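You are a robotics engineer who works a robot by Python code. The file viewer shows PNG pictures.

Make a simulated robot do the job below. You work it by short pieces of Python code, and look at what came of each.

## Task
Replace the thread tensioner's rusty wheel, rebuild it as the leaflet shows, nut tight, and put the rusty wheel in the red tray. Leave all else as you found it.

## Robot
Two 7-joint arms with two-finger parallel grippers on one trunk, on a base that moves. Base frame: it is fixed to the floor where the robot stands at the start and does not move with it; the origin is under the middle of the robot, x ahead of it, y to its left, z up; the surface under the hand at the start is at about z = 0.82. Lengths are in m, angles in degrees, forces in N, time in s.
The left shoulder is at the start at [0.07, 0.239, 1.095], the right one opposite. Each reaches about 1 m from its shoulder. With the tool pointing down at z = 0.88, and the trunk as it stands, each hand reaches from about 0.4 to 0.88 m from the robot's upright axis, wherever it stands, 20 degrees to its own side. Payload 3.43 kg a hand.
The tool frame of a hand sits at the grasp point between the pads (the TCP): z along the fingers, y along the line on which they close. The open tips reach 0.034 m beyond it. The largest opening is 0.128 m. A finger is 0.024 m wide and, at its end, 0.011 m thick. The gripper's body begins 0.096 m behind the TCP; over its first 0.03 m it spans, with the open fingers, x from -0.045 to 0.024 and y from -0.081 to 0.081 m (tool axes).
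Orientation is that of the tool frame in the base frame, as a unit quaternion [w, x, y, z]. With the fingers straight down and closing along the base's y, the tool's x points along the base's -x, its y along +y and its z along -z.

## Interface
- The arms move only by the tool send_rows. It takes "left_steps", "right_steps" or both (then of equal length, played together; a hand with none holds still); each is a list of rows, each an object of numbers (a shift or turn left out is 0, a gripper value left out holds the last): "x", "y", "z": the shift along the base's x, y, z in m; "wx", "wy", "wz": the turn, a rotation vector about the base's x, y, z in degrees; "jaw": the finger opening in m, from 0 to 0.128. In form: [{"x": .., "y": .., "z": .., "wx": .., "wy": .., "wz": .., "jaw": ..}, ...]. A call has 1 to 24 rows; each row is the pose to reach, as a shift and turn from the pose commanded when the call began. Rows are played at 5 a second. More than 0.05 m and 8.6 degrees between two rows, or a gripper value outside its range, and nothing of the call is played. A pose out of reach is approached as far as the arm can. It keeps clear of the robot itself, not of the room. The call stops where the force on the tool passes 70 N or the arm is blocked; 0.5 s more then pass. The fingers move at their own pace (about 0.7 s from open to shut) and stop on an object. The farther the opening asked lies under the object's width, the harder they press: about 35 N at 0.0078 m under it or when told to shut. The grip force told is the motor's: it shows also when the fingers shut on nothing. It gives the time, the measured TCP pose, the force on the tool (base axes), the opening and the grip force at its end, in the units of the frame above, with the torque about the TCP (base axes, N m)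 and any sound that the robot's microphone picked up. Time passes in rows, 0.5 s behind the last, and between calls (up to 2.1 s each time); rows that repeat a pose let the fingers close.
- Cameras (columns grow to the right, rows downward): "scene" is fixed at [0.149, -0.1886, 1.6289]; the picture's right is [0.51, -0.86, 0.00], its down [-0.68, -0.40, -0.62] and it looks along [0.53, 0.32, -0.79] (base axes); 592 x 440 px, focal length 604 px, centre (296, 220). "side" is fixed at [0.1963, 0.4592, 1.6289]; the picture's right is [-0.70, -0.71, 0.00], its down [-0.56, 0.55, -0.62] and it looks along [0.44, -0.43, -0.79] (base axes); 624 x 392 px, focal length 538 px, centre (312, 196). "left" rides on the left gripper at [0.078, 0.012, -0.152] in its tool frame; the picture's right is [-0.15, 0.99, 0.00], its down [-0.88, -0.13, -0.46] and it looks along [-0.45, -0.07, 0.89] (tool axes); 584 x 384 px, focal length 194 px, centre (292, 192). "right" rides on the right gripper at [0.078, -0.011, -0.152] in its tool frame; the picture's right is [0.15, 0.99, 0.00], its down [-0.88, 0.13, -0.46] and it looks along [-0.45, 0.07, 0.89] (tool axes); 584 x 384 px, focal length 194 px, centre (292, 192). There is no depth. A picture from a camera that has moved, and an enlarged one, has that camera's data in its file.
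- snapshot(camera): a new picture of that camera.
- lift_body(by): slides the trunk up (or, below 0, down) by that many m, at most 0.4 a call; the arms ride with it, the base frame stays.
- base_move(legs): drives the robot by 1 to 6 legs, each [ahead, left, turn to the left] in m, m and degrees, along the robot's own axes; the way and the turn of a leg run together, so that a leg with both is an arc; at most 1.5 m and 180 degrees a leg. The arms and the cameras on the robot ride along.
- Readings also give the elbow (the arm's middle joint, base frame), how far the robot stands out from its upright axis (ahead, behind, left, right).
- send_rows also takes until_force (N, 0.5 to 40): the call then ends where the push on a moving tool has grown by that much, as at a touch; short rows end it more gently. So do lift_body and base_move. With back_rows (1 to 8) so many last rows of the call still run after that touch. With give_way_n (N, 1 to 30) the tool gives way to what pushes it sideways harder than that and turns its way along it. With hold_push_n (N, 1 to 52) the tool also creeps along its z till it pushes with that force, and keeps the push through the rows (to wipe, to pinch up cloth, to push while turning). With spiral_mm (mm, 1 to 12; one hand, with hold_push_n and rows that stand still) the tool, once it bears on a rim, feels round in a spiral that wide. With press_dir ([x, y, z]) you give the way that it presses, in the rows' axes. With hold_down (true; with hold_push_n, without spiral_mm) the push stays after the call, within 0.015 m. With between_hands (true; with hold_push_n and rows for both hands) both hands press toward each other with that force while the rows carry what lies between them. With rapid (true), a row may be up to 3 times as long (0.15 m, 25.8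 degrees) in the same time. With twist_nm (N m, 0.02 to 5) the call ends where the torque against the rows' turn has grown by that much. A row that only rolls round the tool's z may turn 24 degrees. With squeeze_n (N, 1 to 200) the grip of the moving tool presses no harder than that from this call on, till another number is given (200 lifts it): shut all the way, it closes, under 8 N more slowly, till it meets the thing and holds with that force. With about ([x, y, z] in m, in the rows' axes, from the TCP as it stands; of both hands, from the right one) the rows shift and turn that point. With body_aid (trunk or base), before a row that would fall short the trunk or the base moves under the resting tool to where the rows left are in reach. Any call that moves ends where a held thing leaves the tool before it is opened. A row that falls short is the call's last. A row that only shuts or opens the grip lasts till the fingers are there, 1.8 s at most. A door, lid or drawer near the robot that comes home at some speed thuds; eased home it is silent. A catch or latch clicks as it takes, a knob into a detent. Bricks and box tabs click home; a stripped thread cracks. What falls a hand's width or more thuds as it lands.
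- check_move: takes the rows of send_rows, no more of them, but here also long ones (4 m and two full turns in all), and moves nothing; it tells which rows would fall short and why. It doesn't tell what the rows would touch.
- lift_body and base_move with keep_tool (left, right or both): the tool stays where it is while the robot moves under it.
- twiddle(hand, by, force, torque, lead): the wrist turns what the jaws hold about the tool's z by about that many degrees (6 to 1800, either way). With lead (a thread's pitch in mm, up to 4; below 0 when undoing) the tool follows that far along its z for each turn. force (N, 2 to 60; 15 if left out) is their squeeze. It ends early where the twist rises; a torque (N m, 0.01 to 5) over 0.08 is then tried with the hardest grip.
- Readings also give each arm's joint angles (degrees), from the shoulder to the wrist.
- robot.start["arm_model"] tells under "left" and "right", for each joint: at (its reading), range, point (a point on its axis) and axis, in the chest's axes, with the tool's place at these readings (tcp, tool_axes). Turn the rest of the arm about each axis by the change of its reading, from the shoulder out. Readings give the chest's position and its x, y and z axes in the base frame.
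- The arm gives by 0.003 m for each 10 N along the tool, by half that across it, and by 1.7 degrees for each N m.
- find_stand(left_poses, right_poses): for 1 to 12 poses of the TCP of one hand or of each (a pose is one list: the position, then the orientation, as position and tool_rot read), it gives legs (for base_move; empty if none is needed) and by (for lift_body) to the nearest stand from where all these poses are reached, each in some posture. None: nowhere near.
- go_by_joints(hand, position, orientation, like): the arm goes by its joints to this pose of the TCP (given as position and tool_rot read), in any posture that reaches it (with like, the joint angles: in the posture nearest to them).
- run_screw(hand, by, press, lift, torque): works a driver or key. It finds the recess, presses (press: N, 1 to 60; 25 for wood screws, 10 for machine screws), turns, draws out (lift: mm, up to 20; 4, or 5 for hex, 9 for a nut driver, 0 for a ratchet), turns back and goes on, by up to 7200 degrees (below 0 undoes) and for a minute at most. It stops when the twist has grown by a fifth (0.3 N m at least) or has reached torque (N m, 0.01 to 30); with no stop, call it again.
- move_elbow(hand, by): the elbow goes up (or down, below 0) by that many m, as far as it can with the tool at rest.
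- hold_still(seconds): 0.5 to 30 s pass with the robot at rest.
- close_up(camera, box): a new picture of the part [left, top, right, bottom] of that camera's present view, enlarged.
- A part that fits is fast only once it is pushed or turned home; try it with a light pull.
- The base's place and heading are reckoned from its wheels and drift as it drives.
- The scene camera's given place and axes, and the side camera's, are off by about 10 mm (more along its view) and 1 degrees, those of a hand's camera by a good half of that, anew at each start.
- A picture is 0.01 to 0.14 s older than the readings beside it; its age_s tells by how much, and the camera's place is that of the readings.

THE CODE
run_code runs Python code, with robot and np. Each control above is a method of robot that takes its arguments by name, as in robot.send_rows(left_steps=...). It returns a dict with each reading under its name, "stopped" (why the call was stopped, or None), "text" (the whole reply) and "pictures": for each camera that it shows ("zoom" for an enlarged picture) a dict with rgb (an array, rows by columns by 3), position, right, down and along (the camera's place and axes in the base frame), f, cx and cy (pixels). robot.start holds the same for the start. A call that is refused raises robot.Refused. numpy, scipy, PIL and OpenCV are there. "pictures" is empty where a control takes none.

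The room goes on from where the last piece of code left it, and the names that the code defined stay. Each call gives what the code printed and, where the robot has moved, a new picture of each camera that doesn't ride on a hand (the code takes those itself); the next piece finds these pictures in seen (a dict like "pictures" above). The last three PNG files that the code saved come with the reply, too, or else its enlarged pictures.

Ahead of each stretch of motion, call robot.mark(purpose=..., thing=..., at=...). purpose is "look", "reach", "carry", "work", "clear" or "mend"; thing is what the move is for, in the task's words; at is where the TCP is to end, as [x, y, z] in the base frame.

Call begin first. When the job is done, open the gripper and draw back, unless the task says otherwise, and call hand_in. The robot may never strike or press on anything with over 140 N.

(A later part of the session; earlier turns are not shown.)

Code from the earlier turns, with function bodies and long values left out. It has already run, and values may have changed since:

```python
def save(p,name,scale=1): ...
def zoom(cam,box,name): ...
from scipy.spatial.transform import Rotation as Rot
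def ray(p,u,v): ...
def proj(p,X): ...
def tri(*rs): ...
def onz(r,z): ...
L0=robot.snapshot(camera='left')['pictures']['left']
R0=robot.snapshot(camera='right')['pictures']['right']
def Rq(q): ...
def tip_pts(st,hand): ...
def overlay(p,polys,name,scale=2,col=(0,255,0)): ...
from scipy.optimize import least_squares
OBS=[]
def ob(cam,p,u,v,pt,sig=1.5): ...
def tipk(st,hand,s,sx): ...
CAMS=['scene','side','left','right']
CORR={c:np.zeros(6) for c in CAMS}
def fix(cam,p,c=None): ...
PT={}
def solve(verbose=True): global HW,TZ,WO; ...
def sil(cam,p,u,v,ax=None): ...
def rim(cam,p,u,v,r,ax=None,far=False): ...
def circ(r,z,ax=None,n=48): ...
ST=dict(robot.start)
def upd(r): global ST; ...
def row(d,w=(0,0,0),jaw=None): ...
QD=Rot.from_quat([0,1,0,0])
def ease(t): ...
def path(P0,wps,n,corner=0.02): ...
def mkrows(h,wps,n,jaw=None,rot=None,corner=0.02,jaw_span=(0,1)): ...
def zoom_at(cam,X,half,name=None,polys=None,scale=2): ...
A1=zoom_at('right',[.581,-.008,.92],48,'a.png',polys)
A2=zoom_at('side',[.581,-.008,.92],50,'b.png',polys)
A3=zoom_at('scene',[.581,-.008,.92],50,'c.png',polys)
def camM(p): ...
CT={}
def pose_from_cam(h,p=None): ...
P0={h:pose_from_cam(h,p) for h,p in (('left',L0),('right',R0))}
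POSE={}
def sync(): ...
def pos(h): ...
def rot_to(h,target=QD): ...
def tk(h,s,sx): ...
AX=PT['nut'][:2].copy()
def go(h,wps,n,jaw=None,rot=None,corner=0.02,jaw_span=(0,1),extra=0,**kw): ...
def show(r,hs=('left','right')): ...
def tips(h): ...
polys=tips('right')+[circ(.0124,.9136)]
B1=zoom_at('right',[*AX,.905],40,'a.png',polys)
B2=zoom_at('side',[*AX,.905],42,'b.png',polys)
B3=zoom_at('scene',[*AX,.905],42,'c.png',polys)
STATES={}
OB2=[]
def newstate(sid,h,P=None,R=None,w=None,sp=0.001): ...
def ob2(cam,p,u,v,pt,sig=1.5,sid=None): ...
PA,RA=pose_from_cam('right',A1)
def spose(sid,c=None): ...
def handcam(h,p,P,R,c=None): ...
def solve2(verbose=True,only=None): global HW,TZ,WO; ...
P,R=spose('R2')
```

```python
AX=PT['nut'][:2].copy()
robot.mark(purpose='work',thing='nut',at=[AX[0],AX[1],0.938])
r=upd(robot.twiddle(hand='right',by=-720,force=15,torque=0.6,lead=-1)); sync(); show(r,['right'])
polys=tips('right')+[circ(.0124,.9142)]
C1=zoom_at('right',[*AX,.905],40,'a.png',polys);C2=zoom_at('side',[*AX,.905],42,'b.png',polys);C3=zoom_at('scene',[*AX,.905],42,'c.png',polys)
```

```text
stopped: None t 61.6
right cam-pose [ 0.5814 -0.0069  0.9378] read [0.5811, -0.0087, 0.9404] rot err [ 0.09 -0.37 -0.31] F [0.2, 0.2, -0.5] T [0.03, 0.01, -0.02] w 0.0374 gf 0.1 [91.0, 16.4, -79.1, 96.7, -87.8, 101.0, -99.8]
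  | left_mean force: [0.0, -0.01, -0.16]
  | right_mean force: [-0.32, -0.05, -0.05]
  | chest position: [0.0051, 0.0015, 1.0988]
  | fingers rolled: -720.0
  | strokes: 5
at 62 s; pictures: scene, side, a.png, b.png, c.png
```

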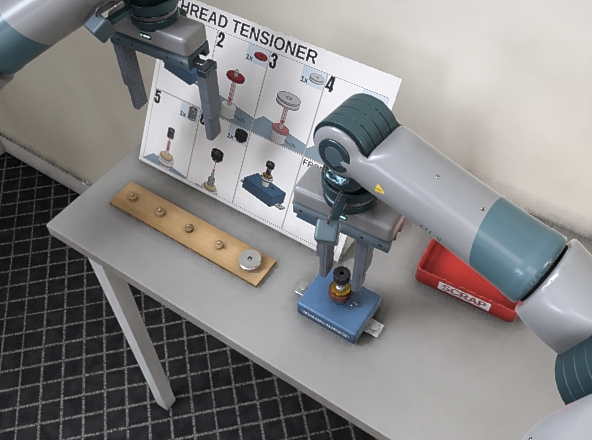

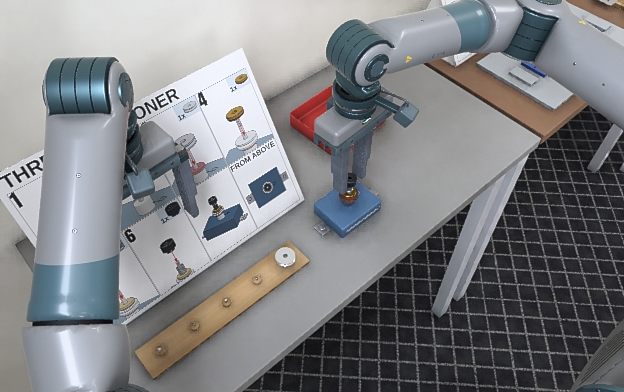

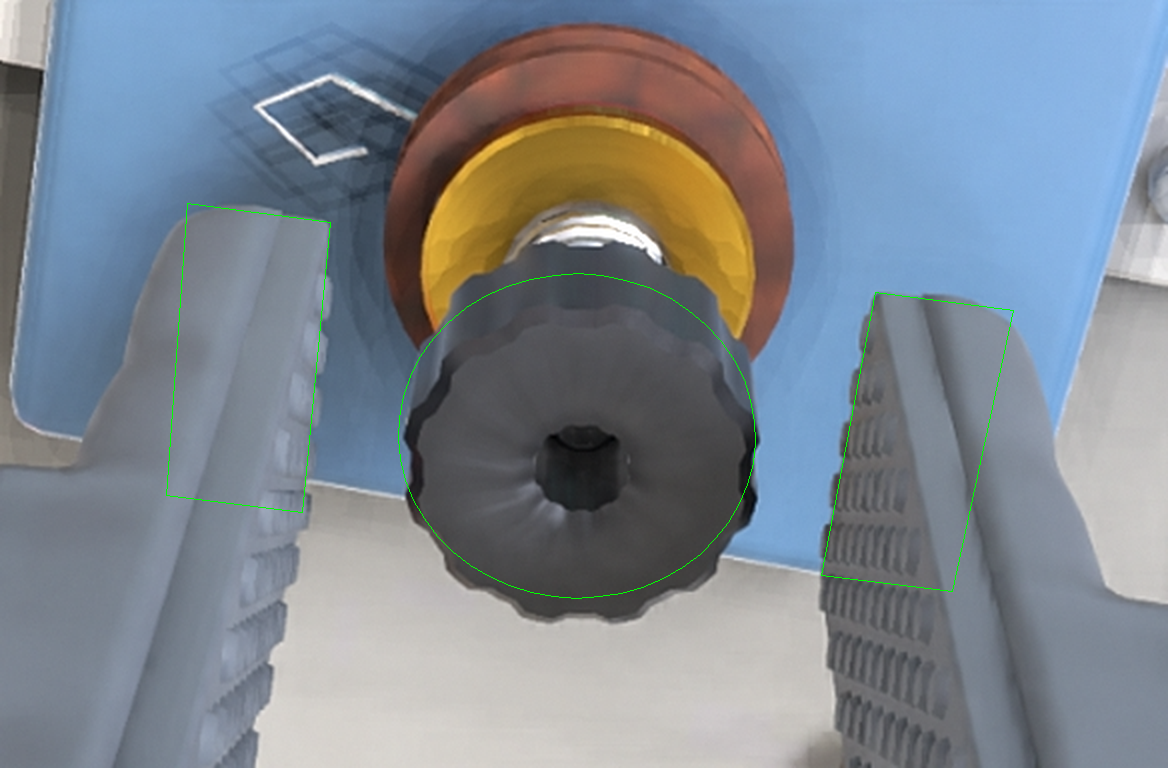

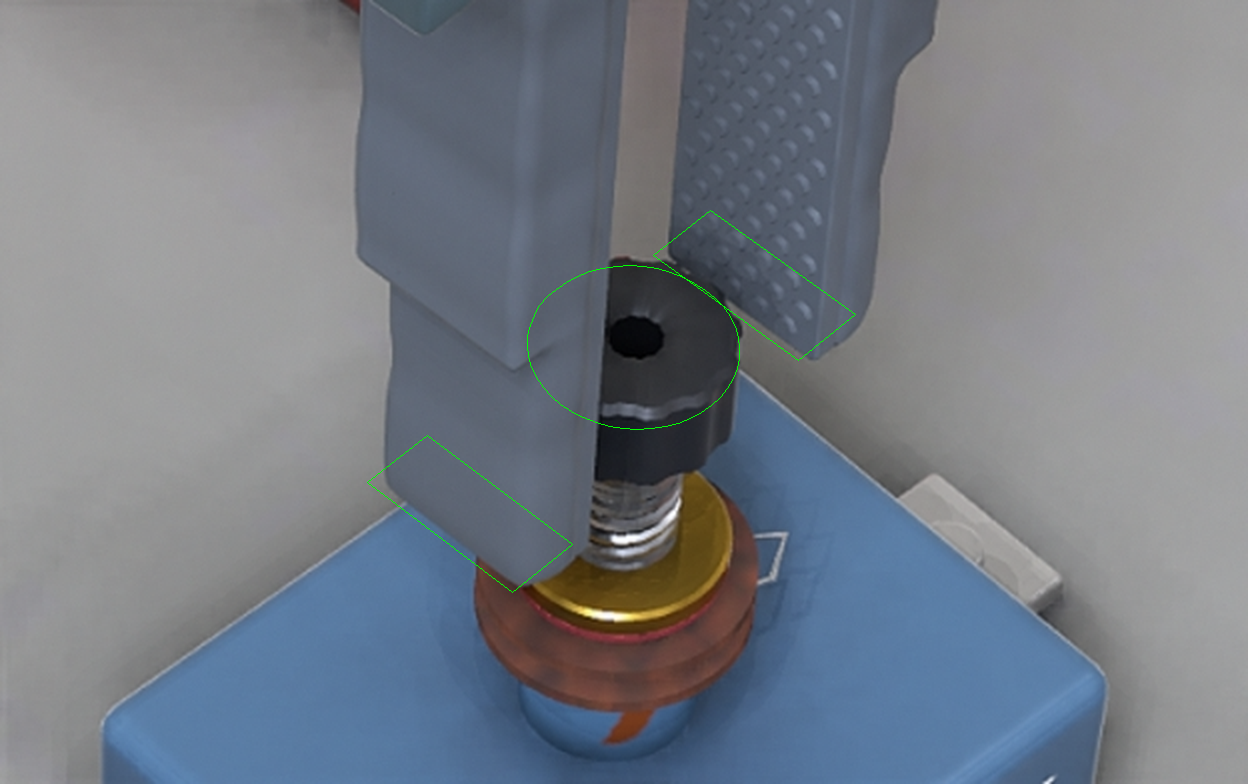

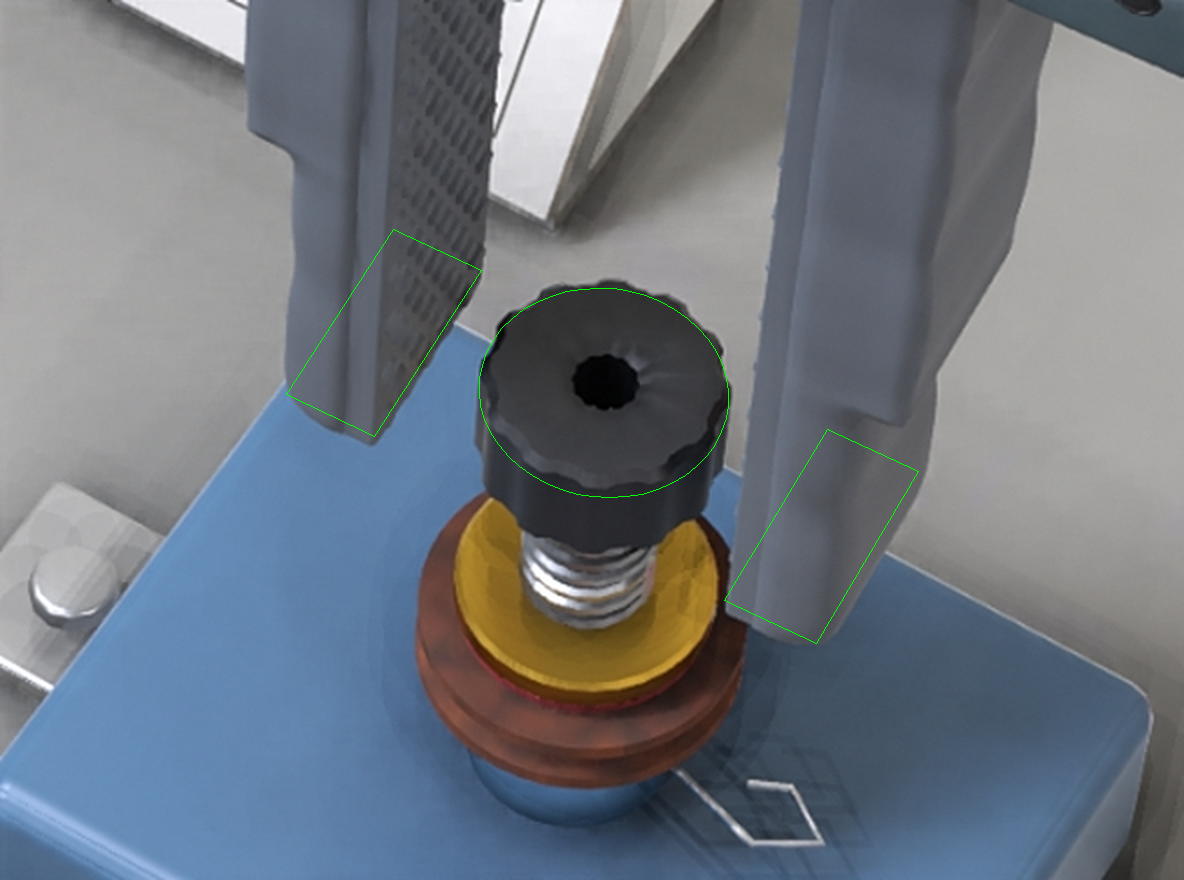

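```python
print('nut top now',sil('scene',C3,606/2,382/2),sil('side',C2,636/2,337/2))
robot.mark(purpose='work',thing='nut',at=[AX[0],AX[1],0.944])
r=upd(robot.twiddle(hand='right',by=-1800,force=15,lead=-1)); sync(); show(r,['right'])
polys=tips('right')+[circ(.0124,.9142)]
C1=zoom_at('right',[*AX,.91],40,'a.png',polys);C2=zoom_at('side',[*AX,.905],42,'b.png',polys);C3=zoom_at('scene',[*AX,.905],42,'c.png',polys)
```

```text
nut top now (0.0001, 0.916) (0.0002, 0.916)
stopped: it has come off its thread and is still held t 114.5
right cam-pose [ 0.5796 -0.0082  0.9442] read [0.5799, -0.0085, 0.9471] rot err [  0.24  -0.3  -50.28] F [0.2, 0.1, 0.8] T [0.0, -0.01, -0.01] w 0.0226 gf 13.2 [93.6, 16.7, -81.5, 96.7, -85.6, 99.1, -149.7]
  | chest position: [0.0051, 0.0015, 1.0984]
  | fingers rolled: -770.0
  | strokes: 5
  | stopped: it has come off its thread and is still held
at 114 s; pictures: scene, side, a.png, b.png, c.png
```

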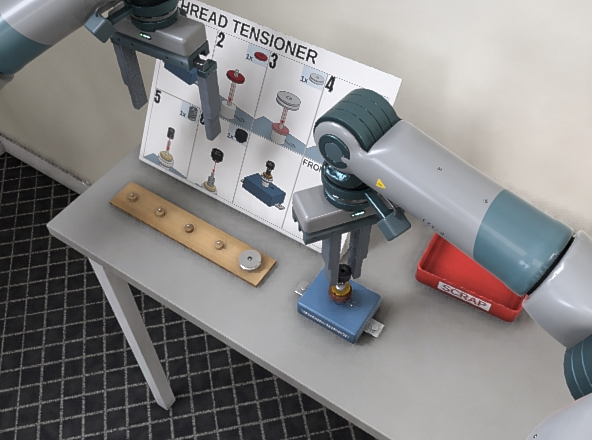

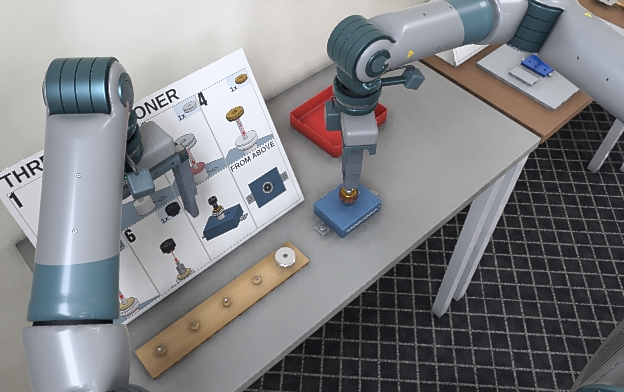

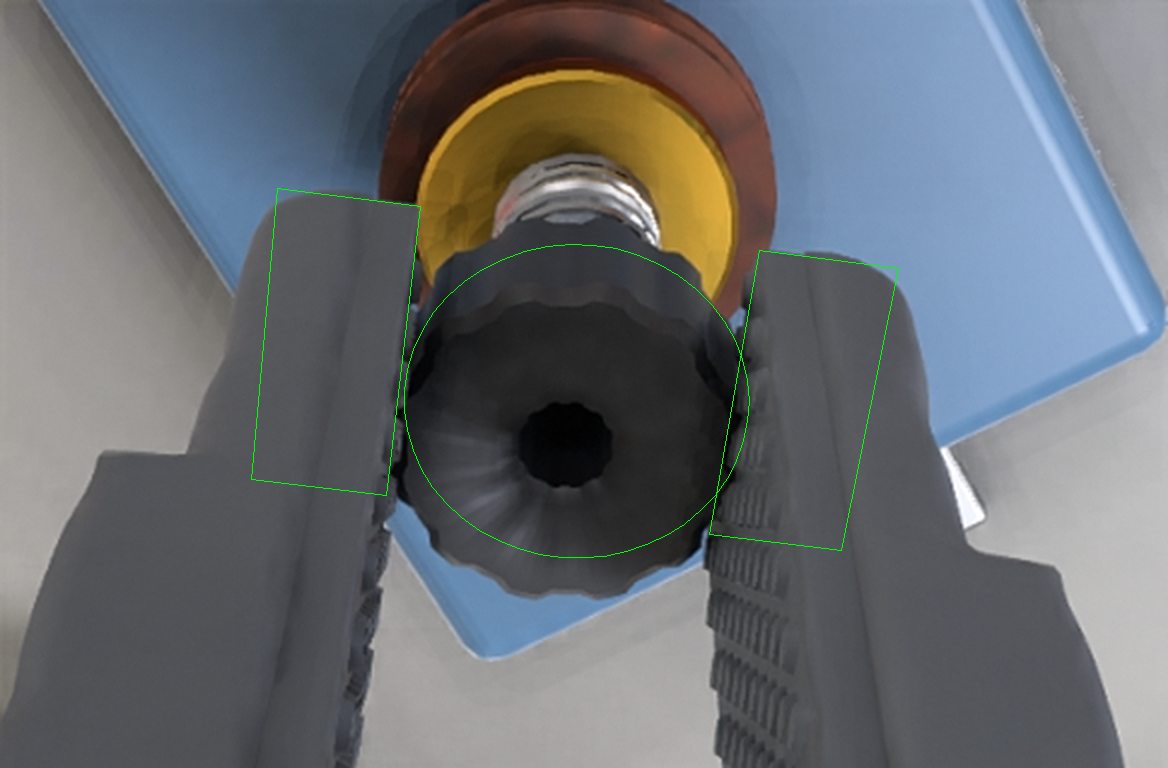

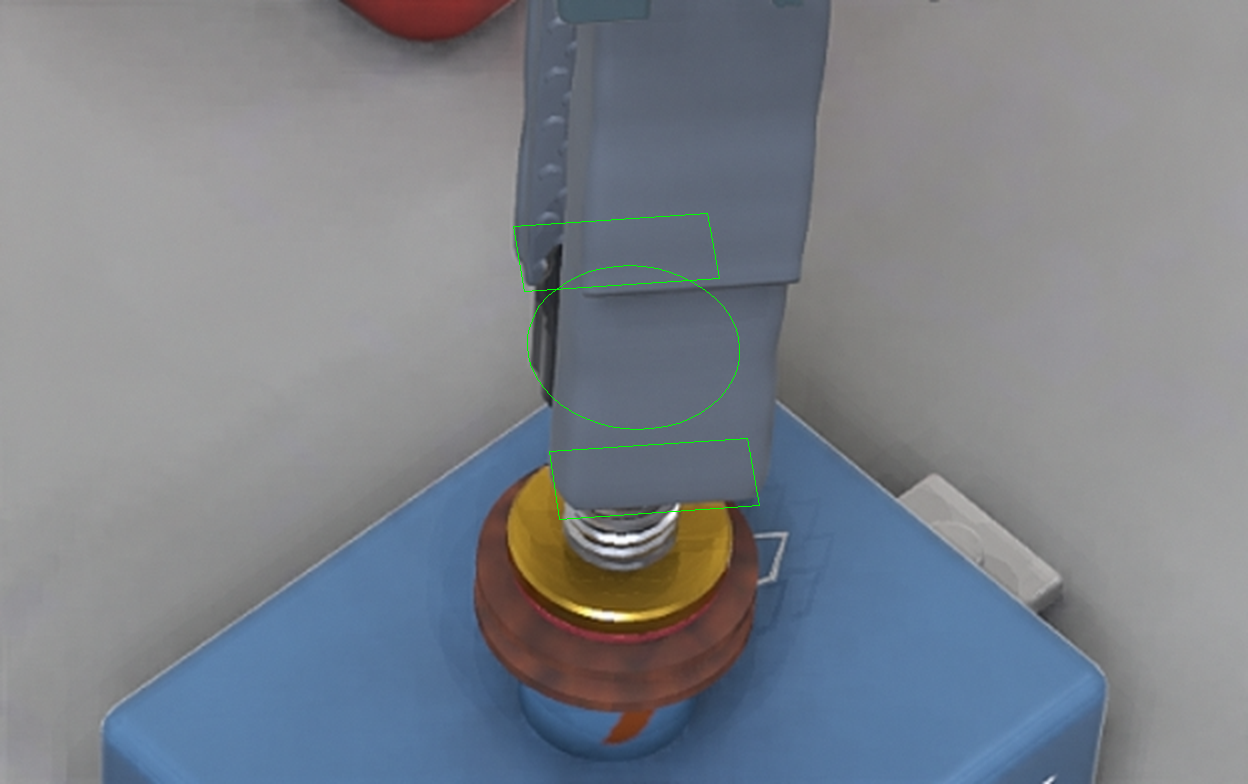

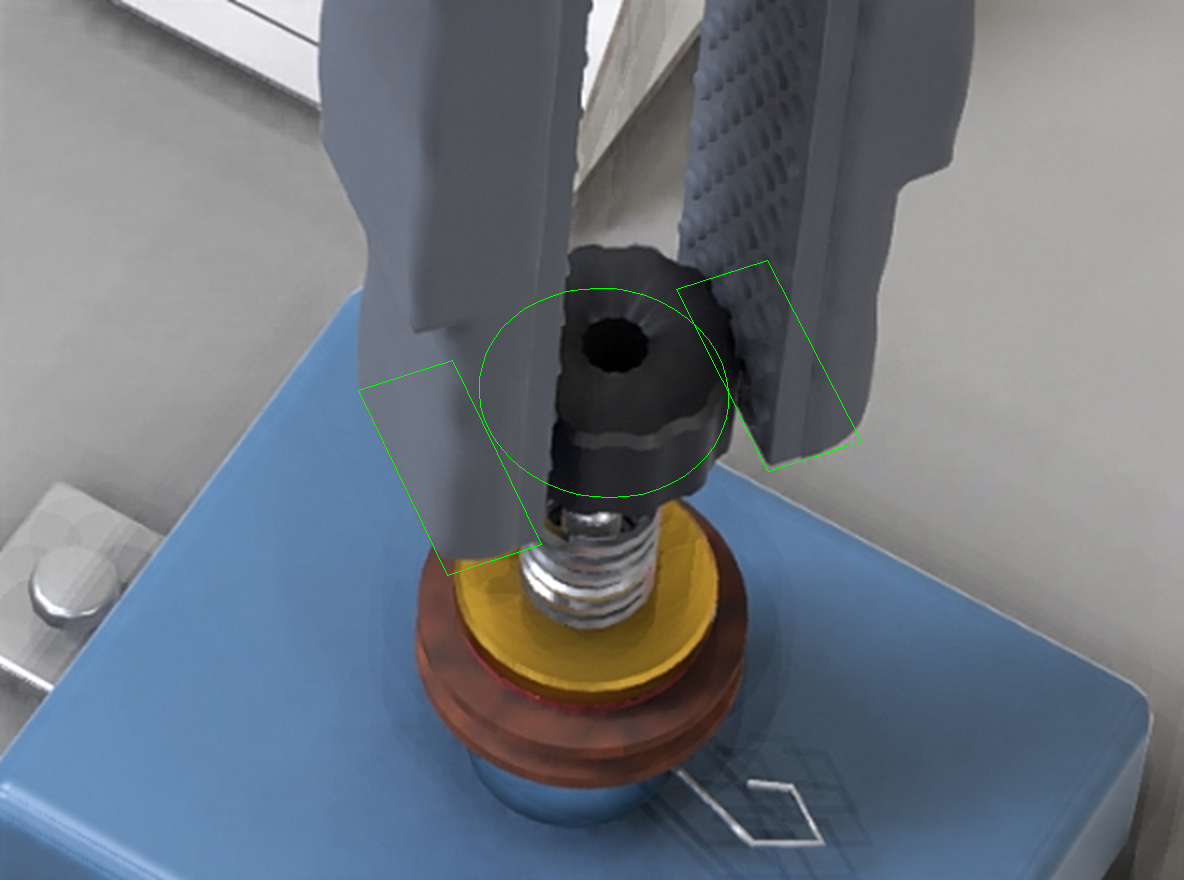

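```python
NUT_OFF=dict(P=pos('right'),R=POSE['right'][1].copy(),pics=(C1,C2,C3))
print('nut top now',sil('scene',C3,615/2,344/2))
n=18
Pr=pos('right');RSHIFT=np.array([-0.08,-0.29,0.035])
# right: slow straight lift first, then away
lift=[np.array([0,0,z]) for z in (0.004,0.012,0.022)]
rest=path(np.array([0,0,0.022]),[np.array([0,0,0.035]),RSHIFT],n-3,0.013)
rr=[row(d) for d in lift+list(rest)]
lr=mkrows('left',[(AX[0],AX[1],0.958)],n-2,jaw=0.030,rot=rot_to('left'))
lr=[row((0,0,0))]*2+lr
c=robot.check_move(left_steps=lr,right_steps=rr);print(c['text'])
robot.mark(purpose='carry',thing='nut',at=list(Pr+RSHIFT))
r=upd(robot.send_rows(left_steps=lr,right_steps=rr));sync();show(r)
polys=tips('left')
D1=zoom_at('left',[*AX,.90],42,'a.png',polys);D2=zoom_at('side',[*AX,.905],42,'b.png',polys);D3=zoom_at('scene',[*AX,.905],42,'c.png',polys)
```

```text
nut top now (0.0006, 0.923)
every row is in reach
stopped: None t 119.4
left cam-pose [ 0.5777 -0.0084  0.96  ] read [0.5794, -0.008, 0.9591] rot err [-0.44  0.01 -0.09] F [0.9, -0.3, -0.4] T [0.02, -0.03, -0.01] w 0.0298 gf 0.2 [96.2, 14.5, -83.7, 94.9, 96.3, -97.5, 81.2]
right cam-pose [ 0.5006 -0.2986  0.9801] read [0.4995, -0.2984, 0.9818] rot err [  0.19  -0.25 -50.19] F [-0.3, 0.2, 0.2] T [-0.01, 0.01, 0.01] w 0.0221 gf 34.1 [97.1, 56.8, -79.1, 120.2, -78.2, 102.6, -165.2]
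  | left joints allow a turn about the tool's z of: [250.0, -90.0]
  | right joints allow a turn about the tool's z of: [340.0, 0.0]
  | chest position: [0.0041, -0.0023, 1.102]
at 119 s; pictures: scene, side, a.png, b.png, c.png
```

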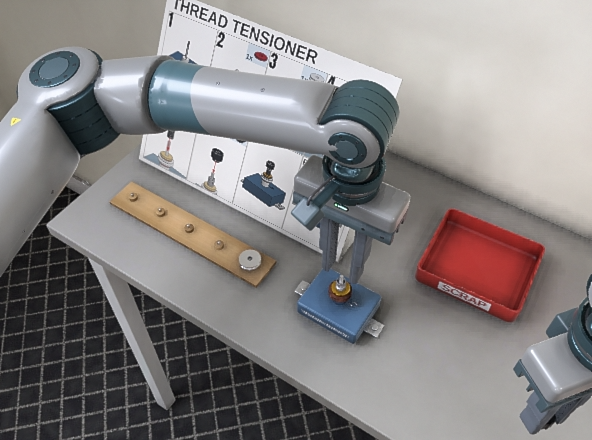

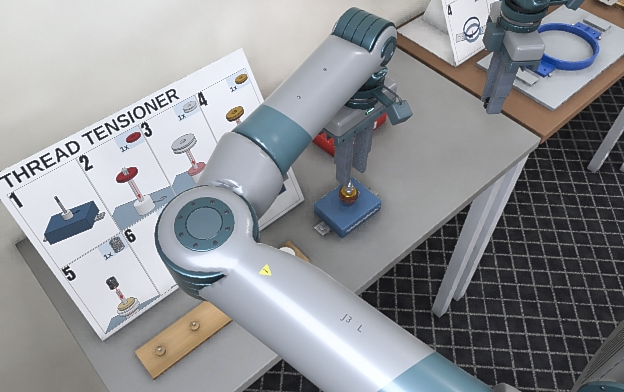

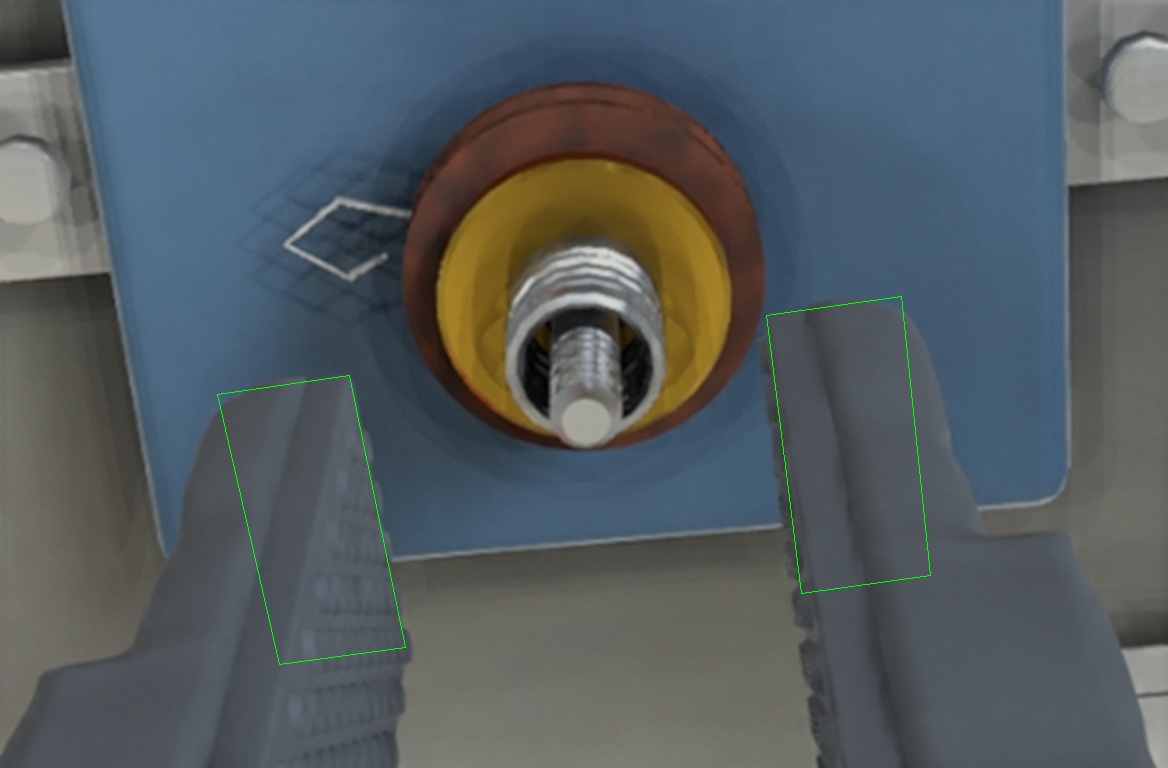

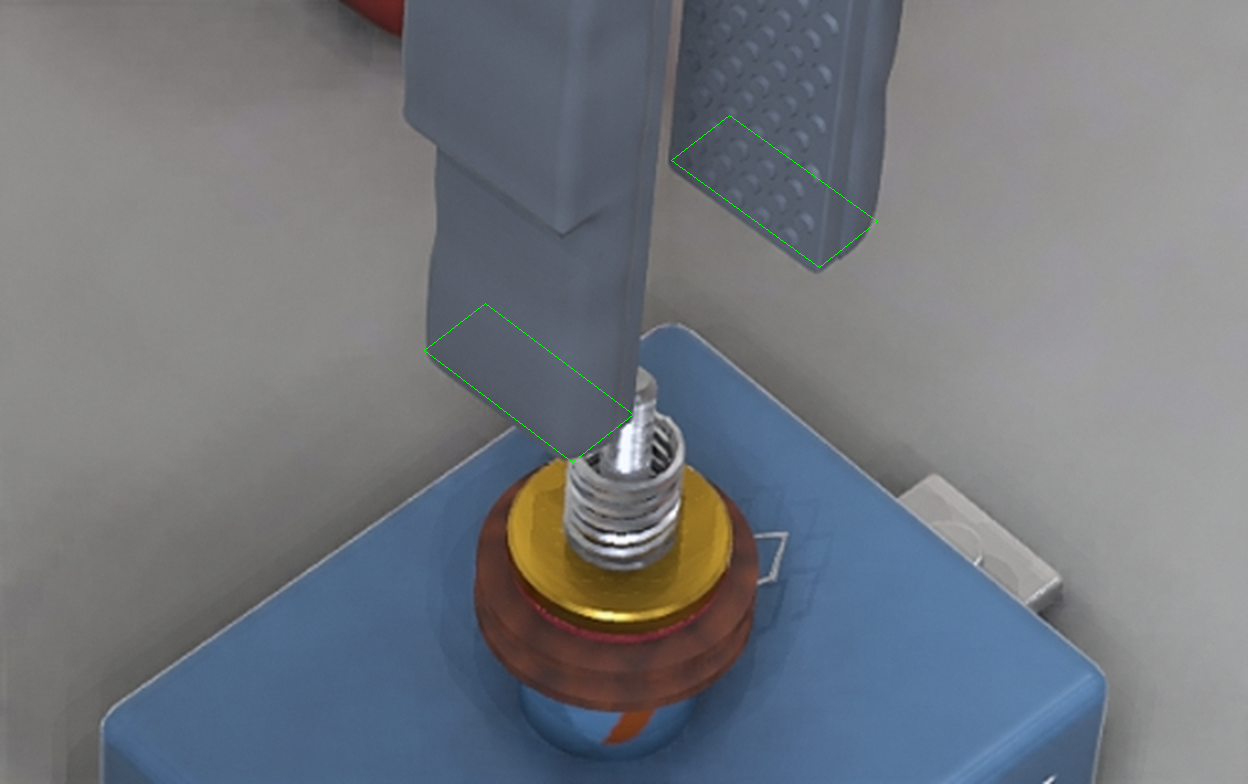

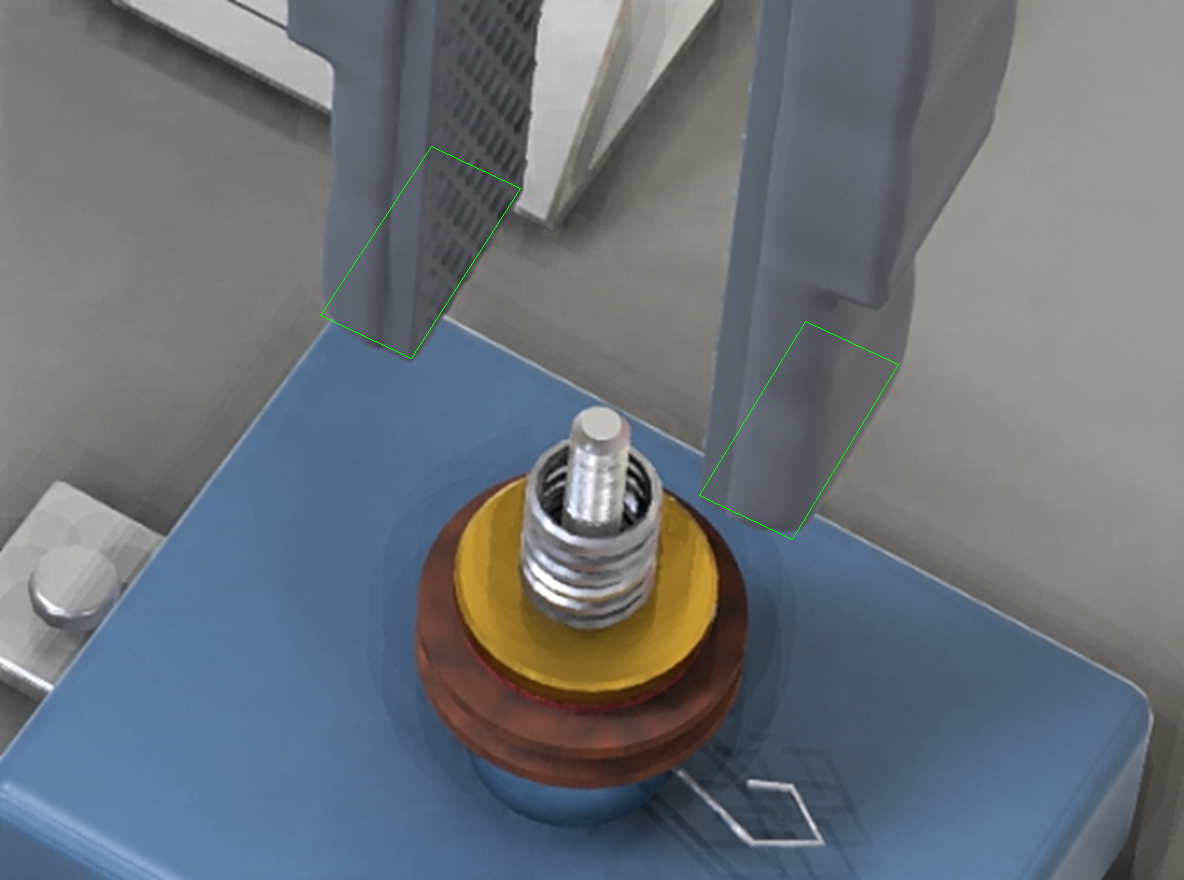

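```python
newstate('L1','left')
ob2('left',D1,349/2,376/2,('tip','L1',-1,1),1,'L1');ob2('left',D1,768/2,316/2,('tip','L1',1,1),1,'L1');ob2('left',D1,586/2,422/2,'post',1,'L1')
ob2('left',D1,1150/2,82/2,'boltL',2,'L1');ob2('left',D1,19/2,184/2,'boltR',2,'L1')
ob2('side',D2,817/2,271/2,('tip','L1',-1,1),1.5);ob2('side',D2,670/2,163/2,('tip','L1',-1,-1),1.5)
ob2('scene',D3,412/2,359/2,('tip','L1',1,1),1.5);ob2('scene',D3,523/2,193/2,('tip','L1',1,-1),2);ob2('scene',D3,703/2,498/2,('tip','L1',-1,1),2)
ob2('scene',D3,601/2,424/2,'post',1)
solve2()
AX=PT['nut'][:2].copy()
print('post',sil('scene',D3,601/2,424/2),'spring top',sil('scene',D3,594/2,488/2),rim('scene',D3,592/2,541/2,.007),'bottom',rim('scene',D3,585/2,629/2,.007))
print('disc top',rim('scene',D3,586/2,689/2,.0135),'brass bot',rim('scene',D3,585/2,703/2,.0135),'wheel top',rim('scene',D3,580/2,757/2,.017),'wheel bot',rim('scene',D3,578/2,787/2,.017))
def cam_at(cam,p,sid): return handcam(cam,p,*spose(sid))
polys=[circ(.007,.896),circ(.0135,.880),circ(.0135,.877),circ(.017,.8735),circ(.017,.8655),circ(.002,PT['post'][2])]
overlay(cam_at('left',D1,'L1'),polys,'a.png');overlay(fix('side',D2),polys,'b.png');overlay(fix('scene',D3),polys,'c.png')
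```

```text
scene [-0.0031  0.0035  0.0078] [0.0608 0.3133 0.7175]
side [-0.0026 -0.0027  0.0038] [-0.2268  0.1368  0.0131]
left [ 0.0007 -0.0012 -0.0056] [0.109  0.1744 0.2138]
right [ 0.0033 -0.0054 -0.0039] [0.1343 0.2417 0.5405]
finger [0.0116 0.034  0.001 ]
R0 [ 0.4916 -0.1737  1.0521] [-0.1   0.25 -0.14] corr [0.0002 0.0005 0.0002]
R1 [ 0.5776 -0.006   0.965 ] [-0.11  0.19 -0.01] corr [-0.     -0.0003  0.0007]
R2 [ 0.5791 -0.0078  0.9365] [-0.35  0.27 -0.07] corr [-0.0001 -0.0008 -0.0005]
L1 [ 0.5779 -0.0084  0.9594] [0.41 0.01 0.1 ] corr [ 0.0002 -0.     -0.0006]
boltL [0.5823 0.0545 0.8256] [0.0007 0.0006 0.001 ]
boltR [ 0.5751 -0.07    0.8258] [0.001  0.0007 0.0017]
new [0.578  0.1489 0.8419] [0.0007 0.0006 0.0009]
nut [ 0.5792 -0.0076  0.9144] [0.0006 0.0005 0.0008]
p1 [0.5815 0.2108 0.8397] [0.0008 0.0007 0.001 ]
p2 [0.5847 0.2726 0.8397] [0.0009 0.0008 0.0011]
p3 [0.5884 0.3346 0.8396] [0.0009 0.0009 0.0013]
p4 [0.5919 0.3965 0.8394] [0.001  0.001  0.0014]
post [ 0.5791 -0.0078  0.9091] [0.0007 0.0005 0.0011]
rms 0.34667390102656614
post (0.0, 0.9086) spring top (0.0, 0.8968) 0.8978 bottom 0.8811
disc top 0.8801 brass bot 0.8774 wheel top 0.8725 wheel bot 0.8666
at 119 s; pictures: a.png, b.png, c.png
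```

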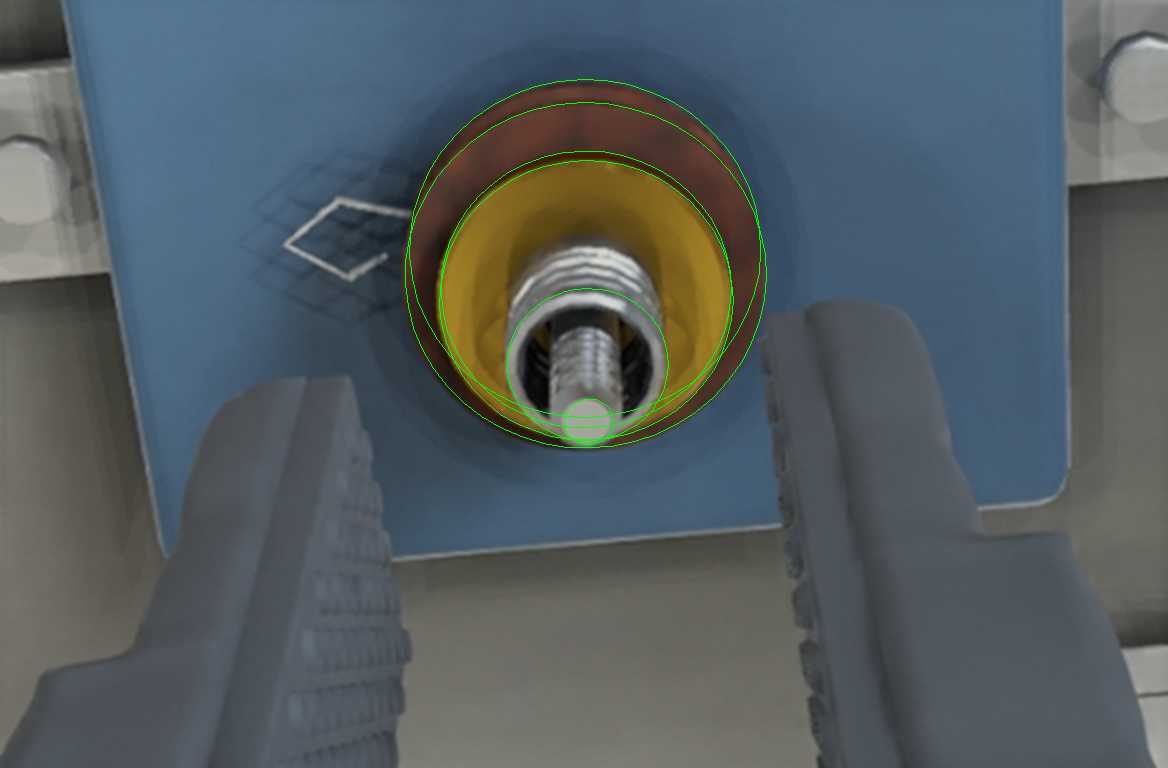

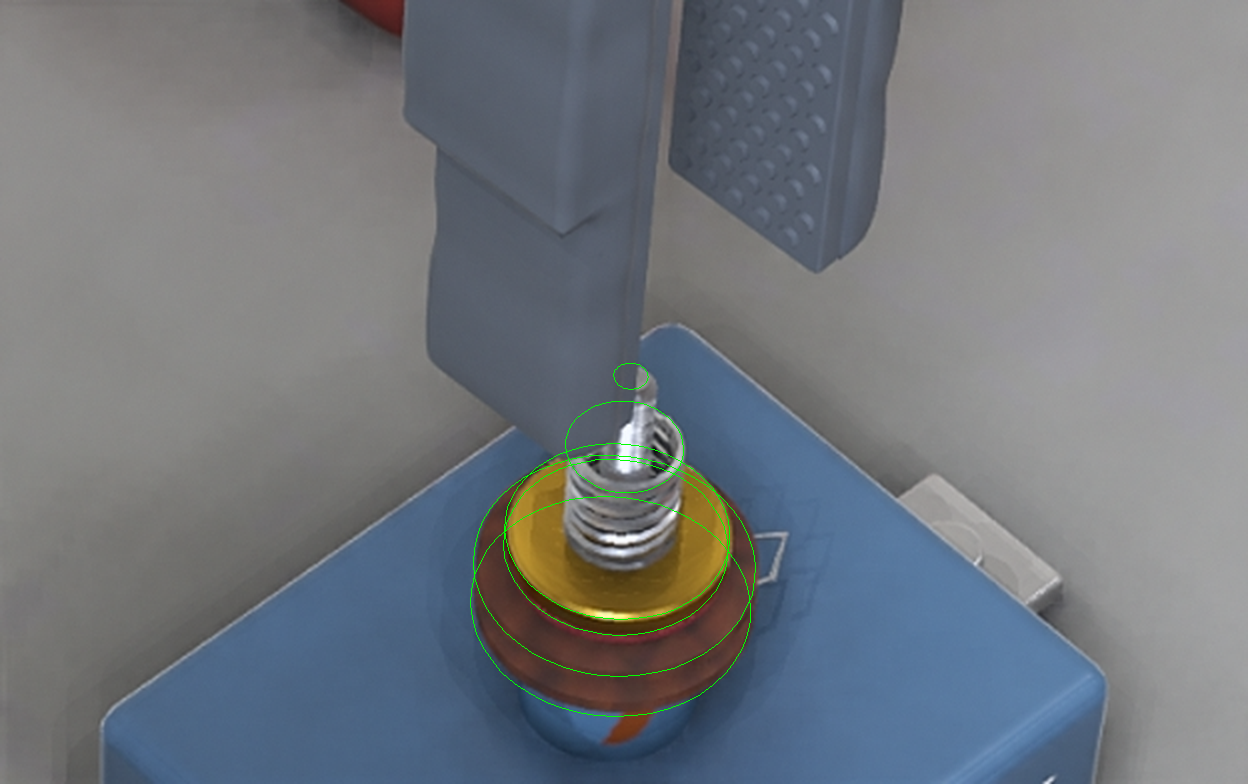

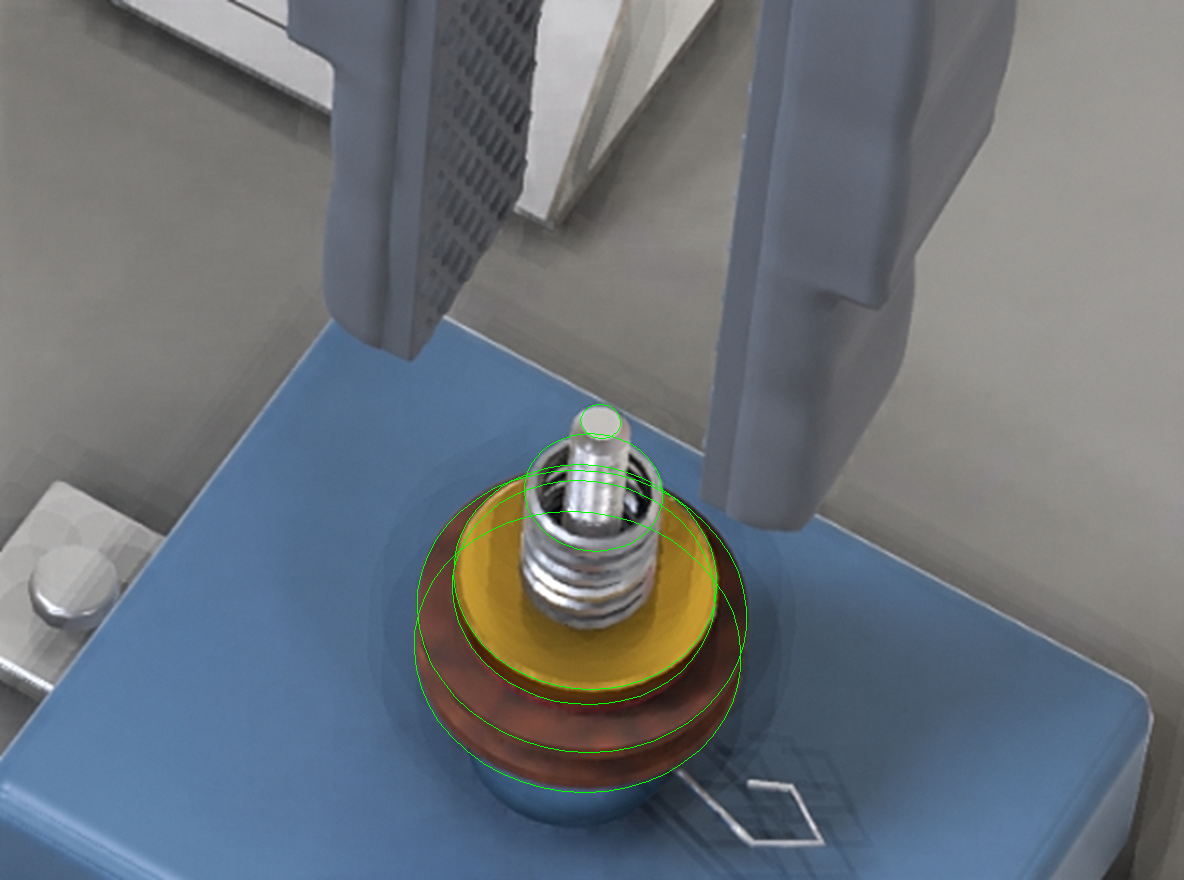

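```python
EST={'left':spose('L1')[0].copy()}
def erows(h,wps,n,jaw=None,rot=None,corner=0.02,jaw_span=(0,1),start=None,j0=None):
    P0=EST[h];P=path(P0 if start is None else start,wps,n,corner);rows=[]
    w=np.zeros(3) if rot is None else np.array(rot,float)
    j0=ST[h+'_grip_width'] if j0 is None else j0
    for i,p in enumerate(P):
        t=(i+1)/n;j=None
        if jaw is not None:
            tt=np.clip((t-jaw_span[0])/(jaw_span[1]-jaw_span[0]),0,1)
            if tt>0: j=float(np.clip(j0+(jaw-j0)*tt,0,0.128))
        rows.append(row(p-P0,w*ease(t),j))
    return rows
def play(h,rows,**kw):
    r=upd(robot.send_rows(**{h+'_steps':rows},**kw)); sync()
    l=rows[-1]
    if r['stopped'] is None: EST[h]=EST[h]+np.array([l['x'],l['y'],l['z']])
    else: EST[h]=(pos(h)+np.array(r[h+'_position']))/2
    show(r,[h]); print('EST',EST[h]); return r
def withjaw(rw,j): q=dict(rw);q['jaw']=j;return q
AX=(PT['nut'][:2]+PT['post'][:2])/2
robot.mark(purpose='reach',thing='spring',at=[AX[0],AX[1],0.918])
rows=erows('left',[(AX[0],AX[1],0.918)],6,jaw=0.024,rot=(-0.2,0,0))
rows+=[withjaw(rows[-1],0.0)]
r=play('left',rows,squeeze_n=8)
def views(X,h='left',polys=None,half=42):
    polys=tips(h) if polys is None else polys
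    return zoom_at(h,X,half,'a.png',polys),zoom_at('side',X,half,'b.png',polys),zoom_at('scene',X,half,'c.png',polys)
E=views([*AX,.89])
```

```text
stopped: None t 121.9
left cam-pose [ 0.5788 -0.0062  0.9179] read [0.5788, -0.0069, 0.9169] rot err [-0.12 -0.03 -0.08] F [0.0, 0.0, -0.4] T [0.05, -0.02, 0.02] w 0.0133 gf 6.7 [93.3, 15.2, -86.1, 96.2, 93.3, -94.4, 81.3]
  | left joints allow a turn about the tool's z of: [250.0, -90.0]
  | chest position: [0.0055, -0.001, 1.1026]
EST [ 0.5792 -0.0077  0.918 ]
at 122 s; pictures: scene, side, a.png, b.png, c.png
```

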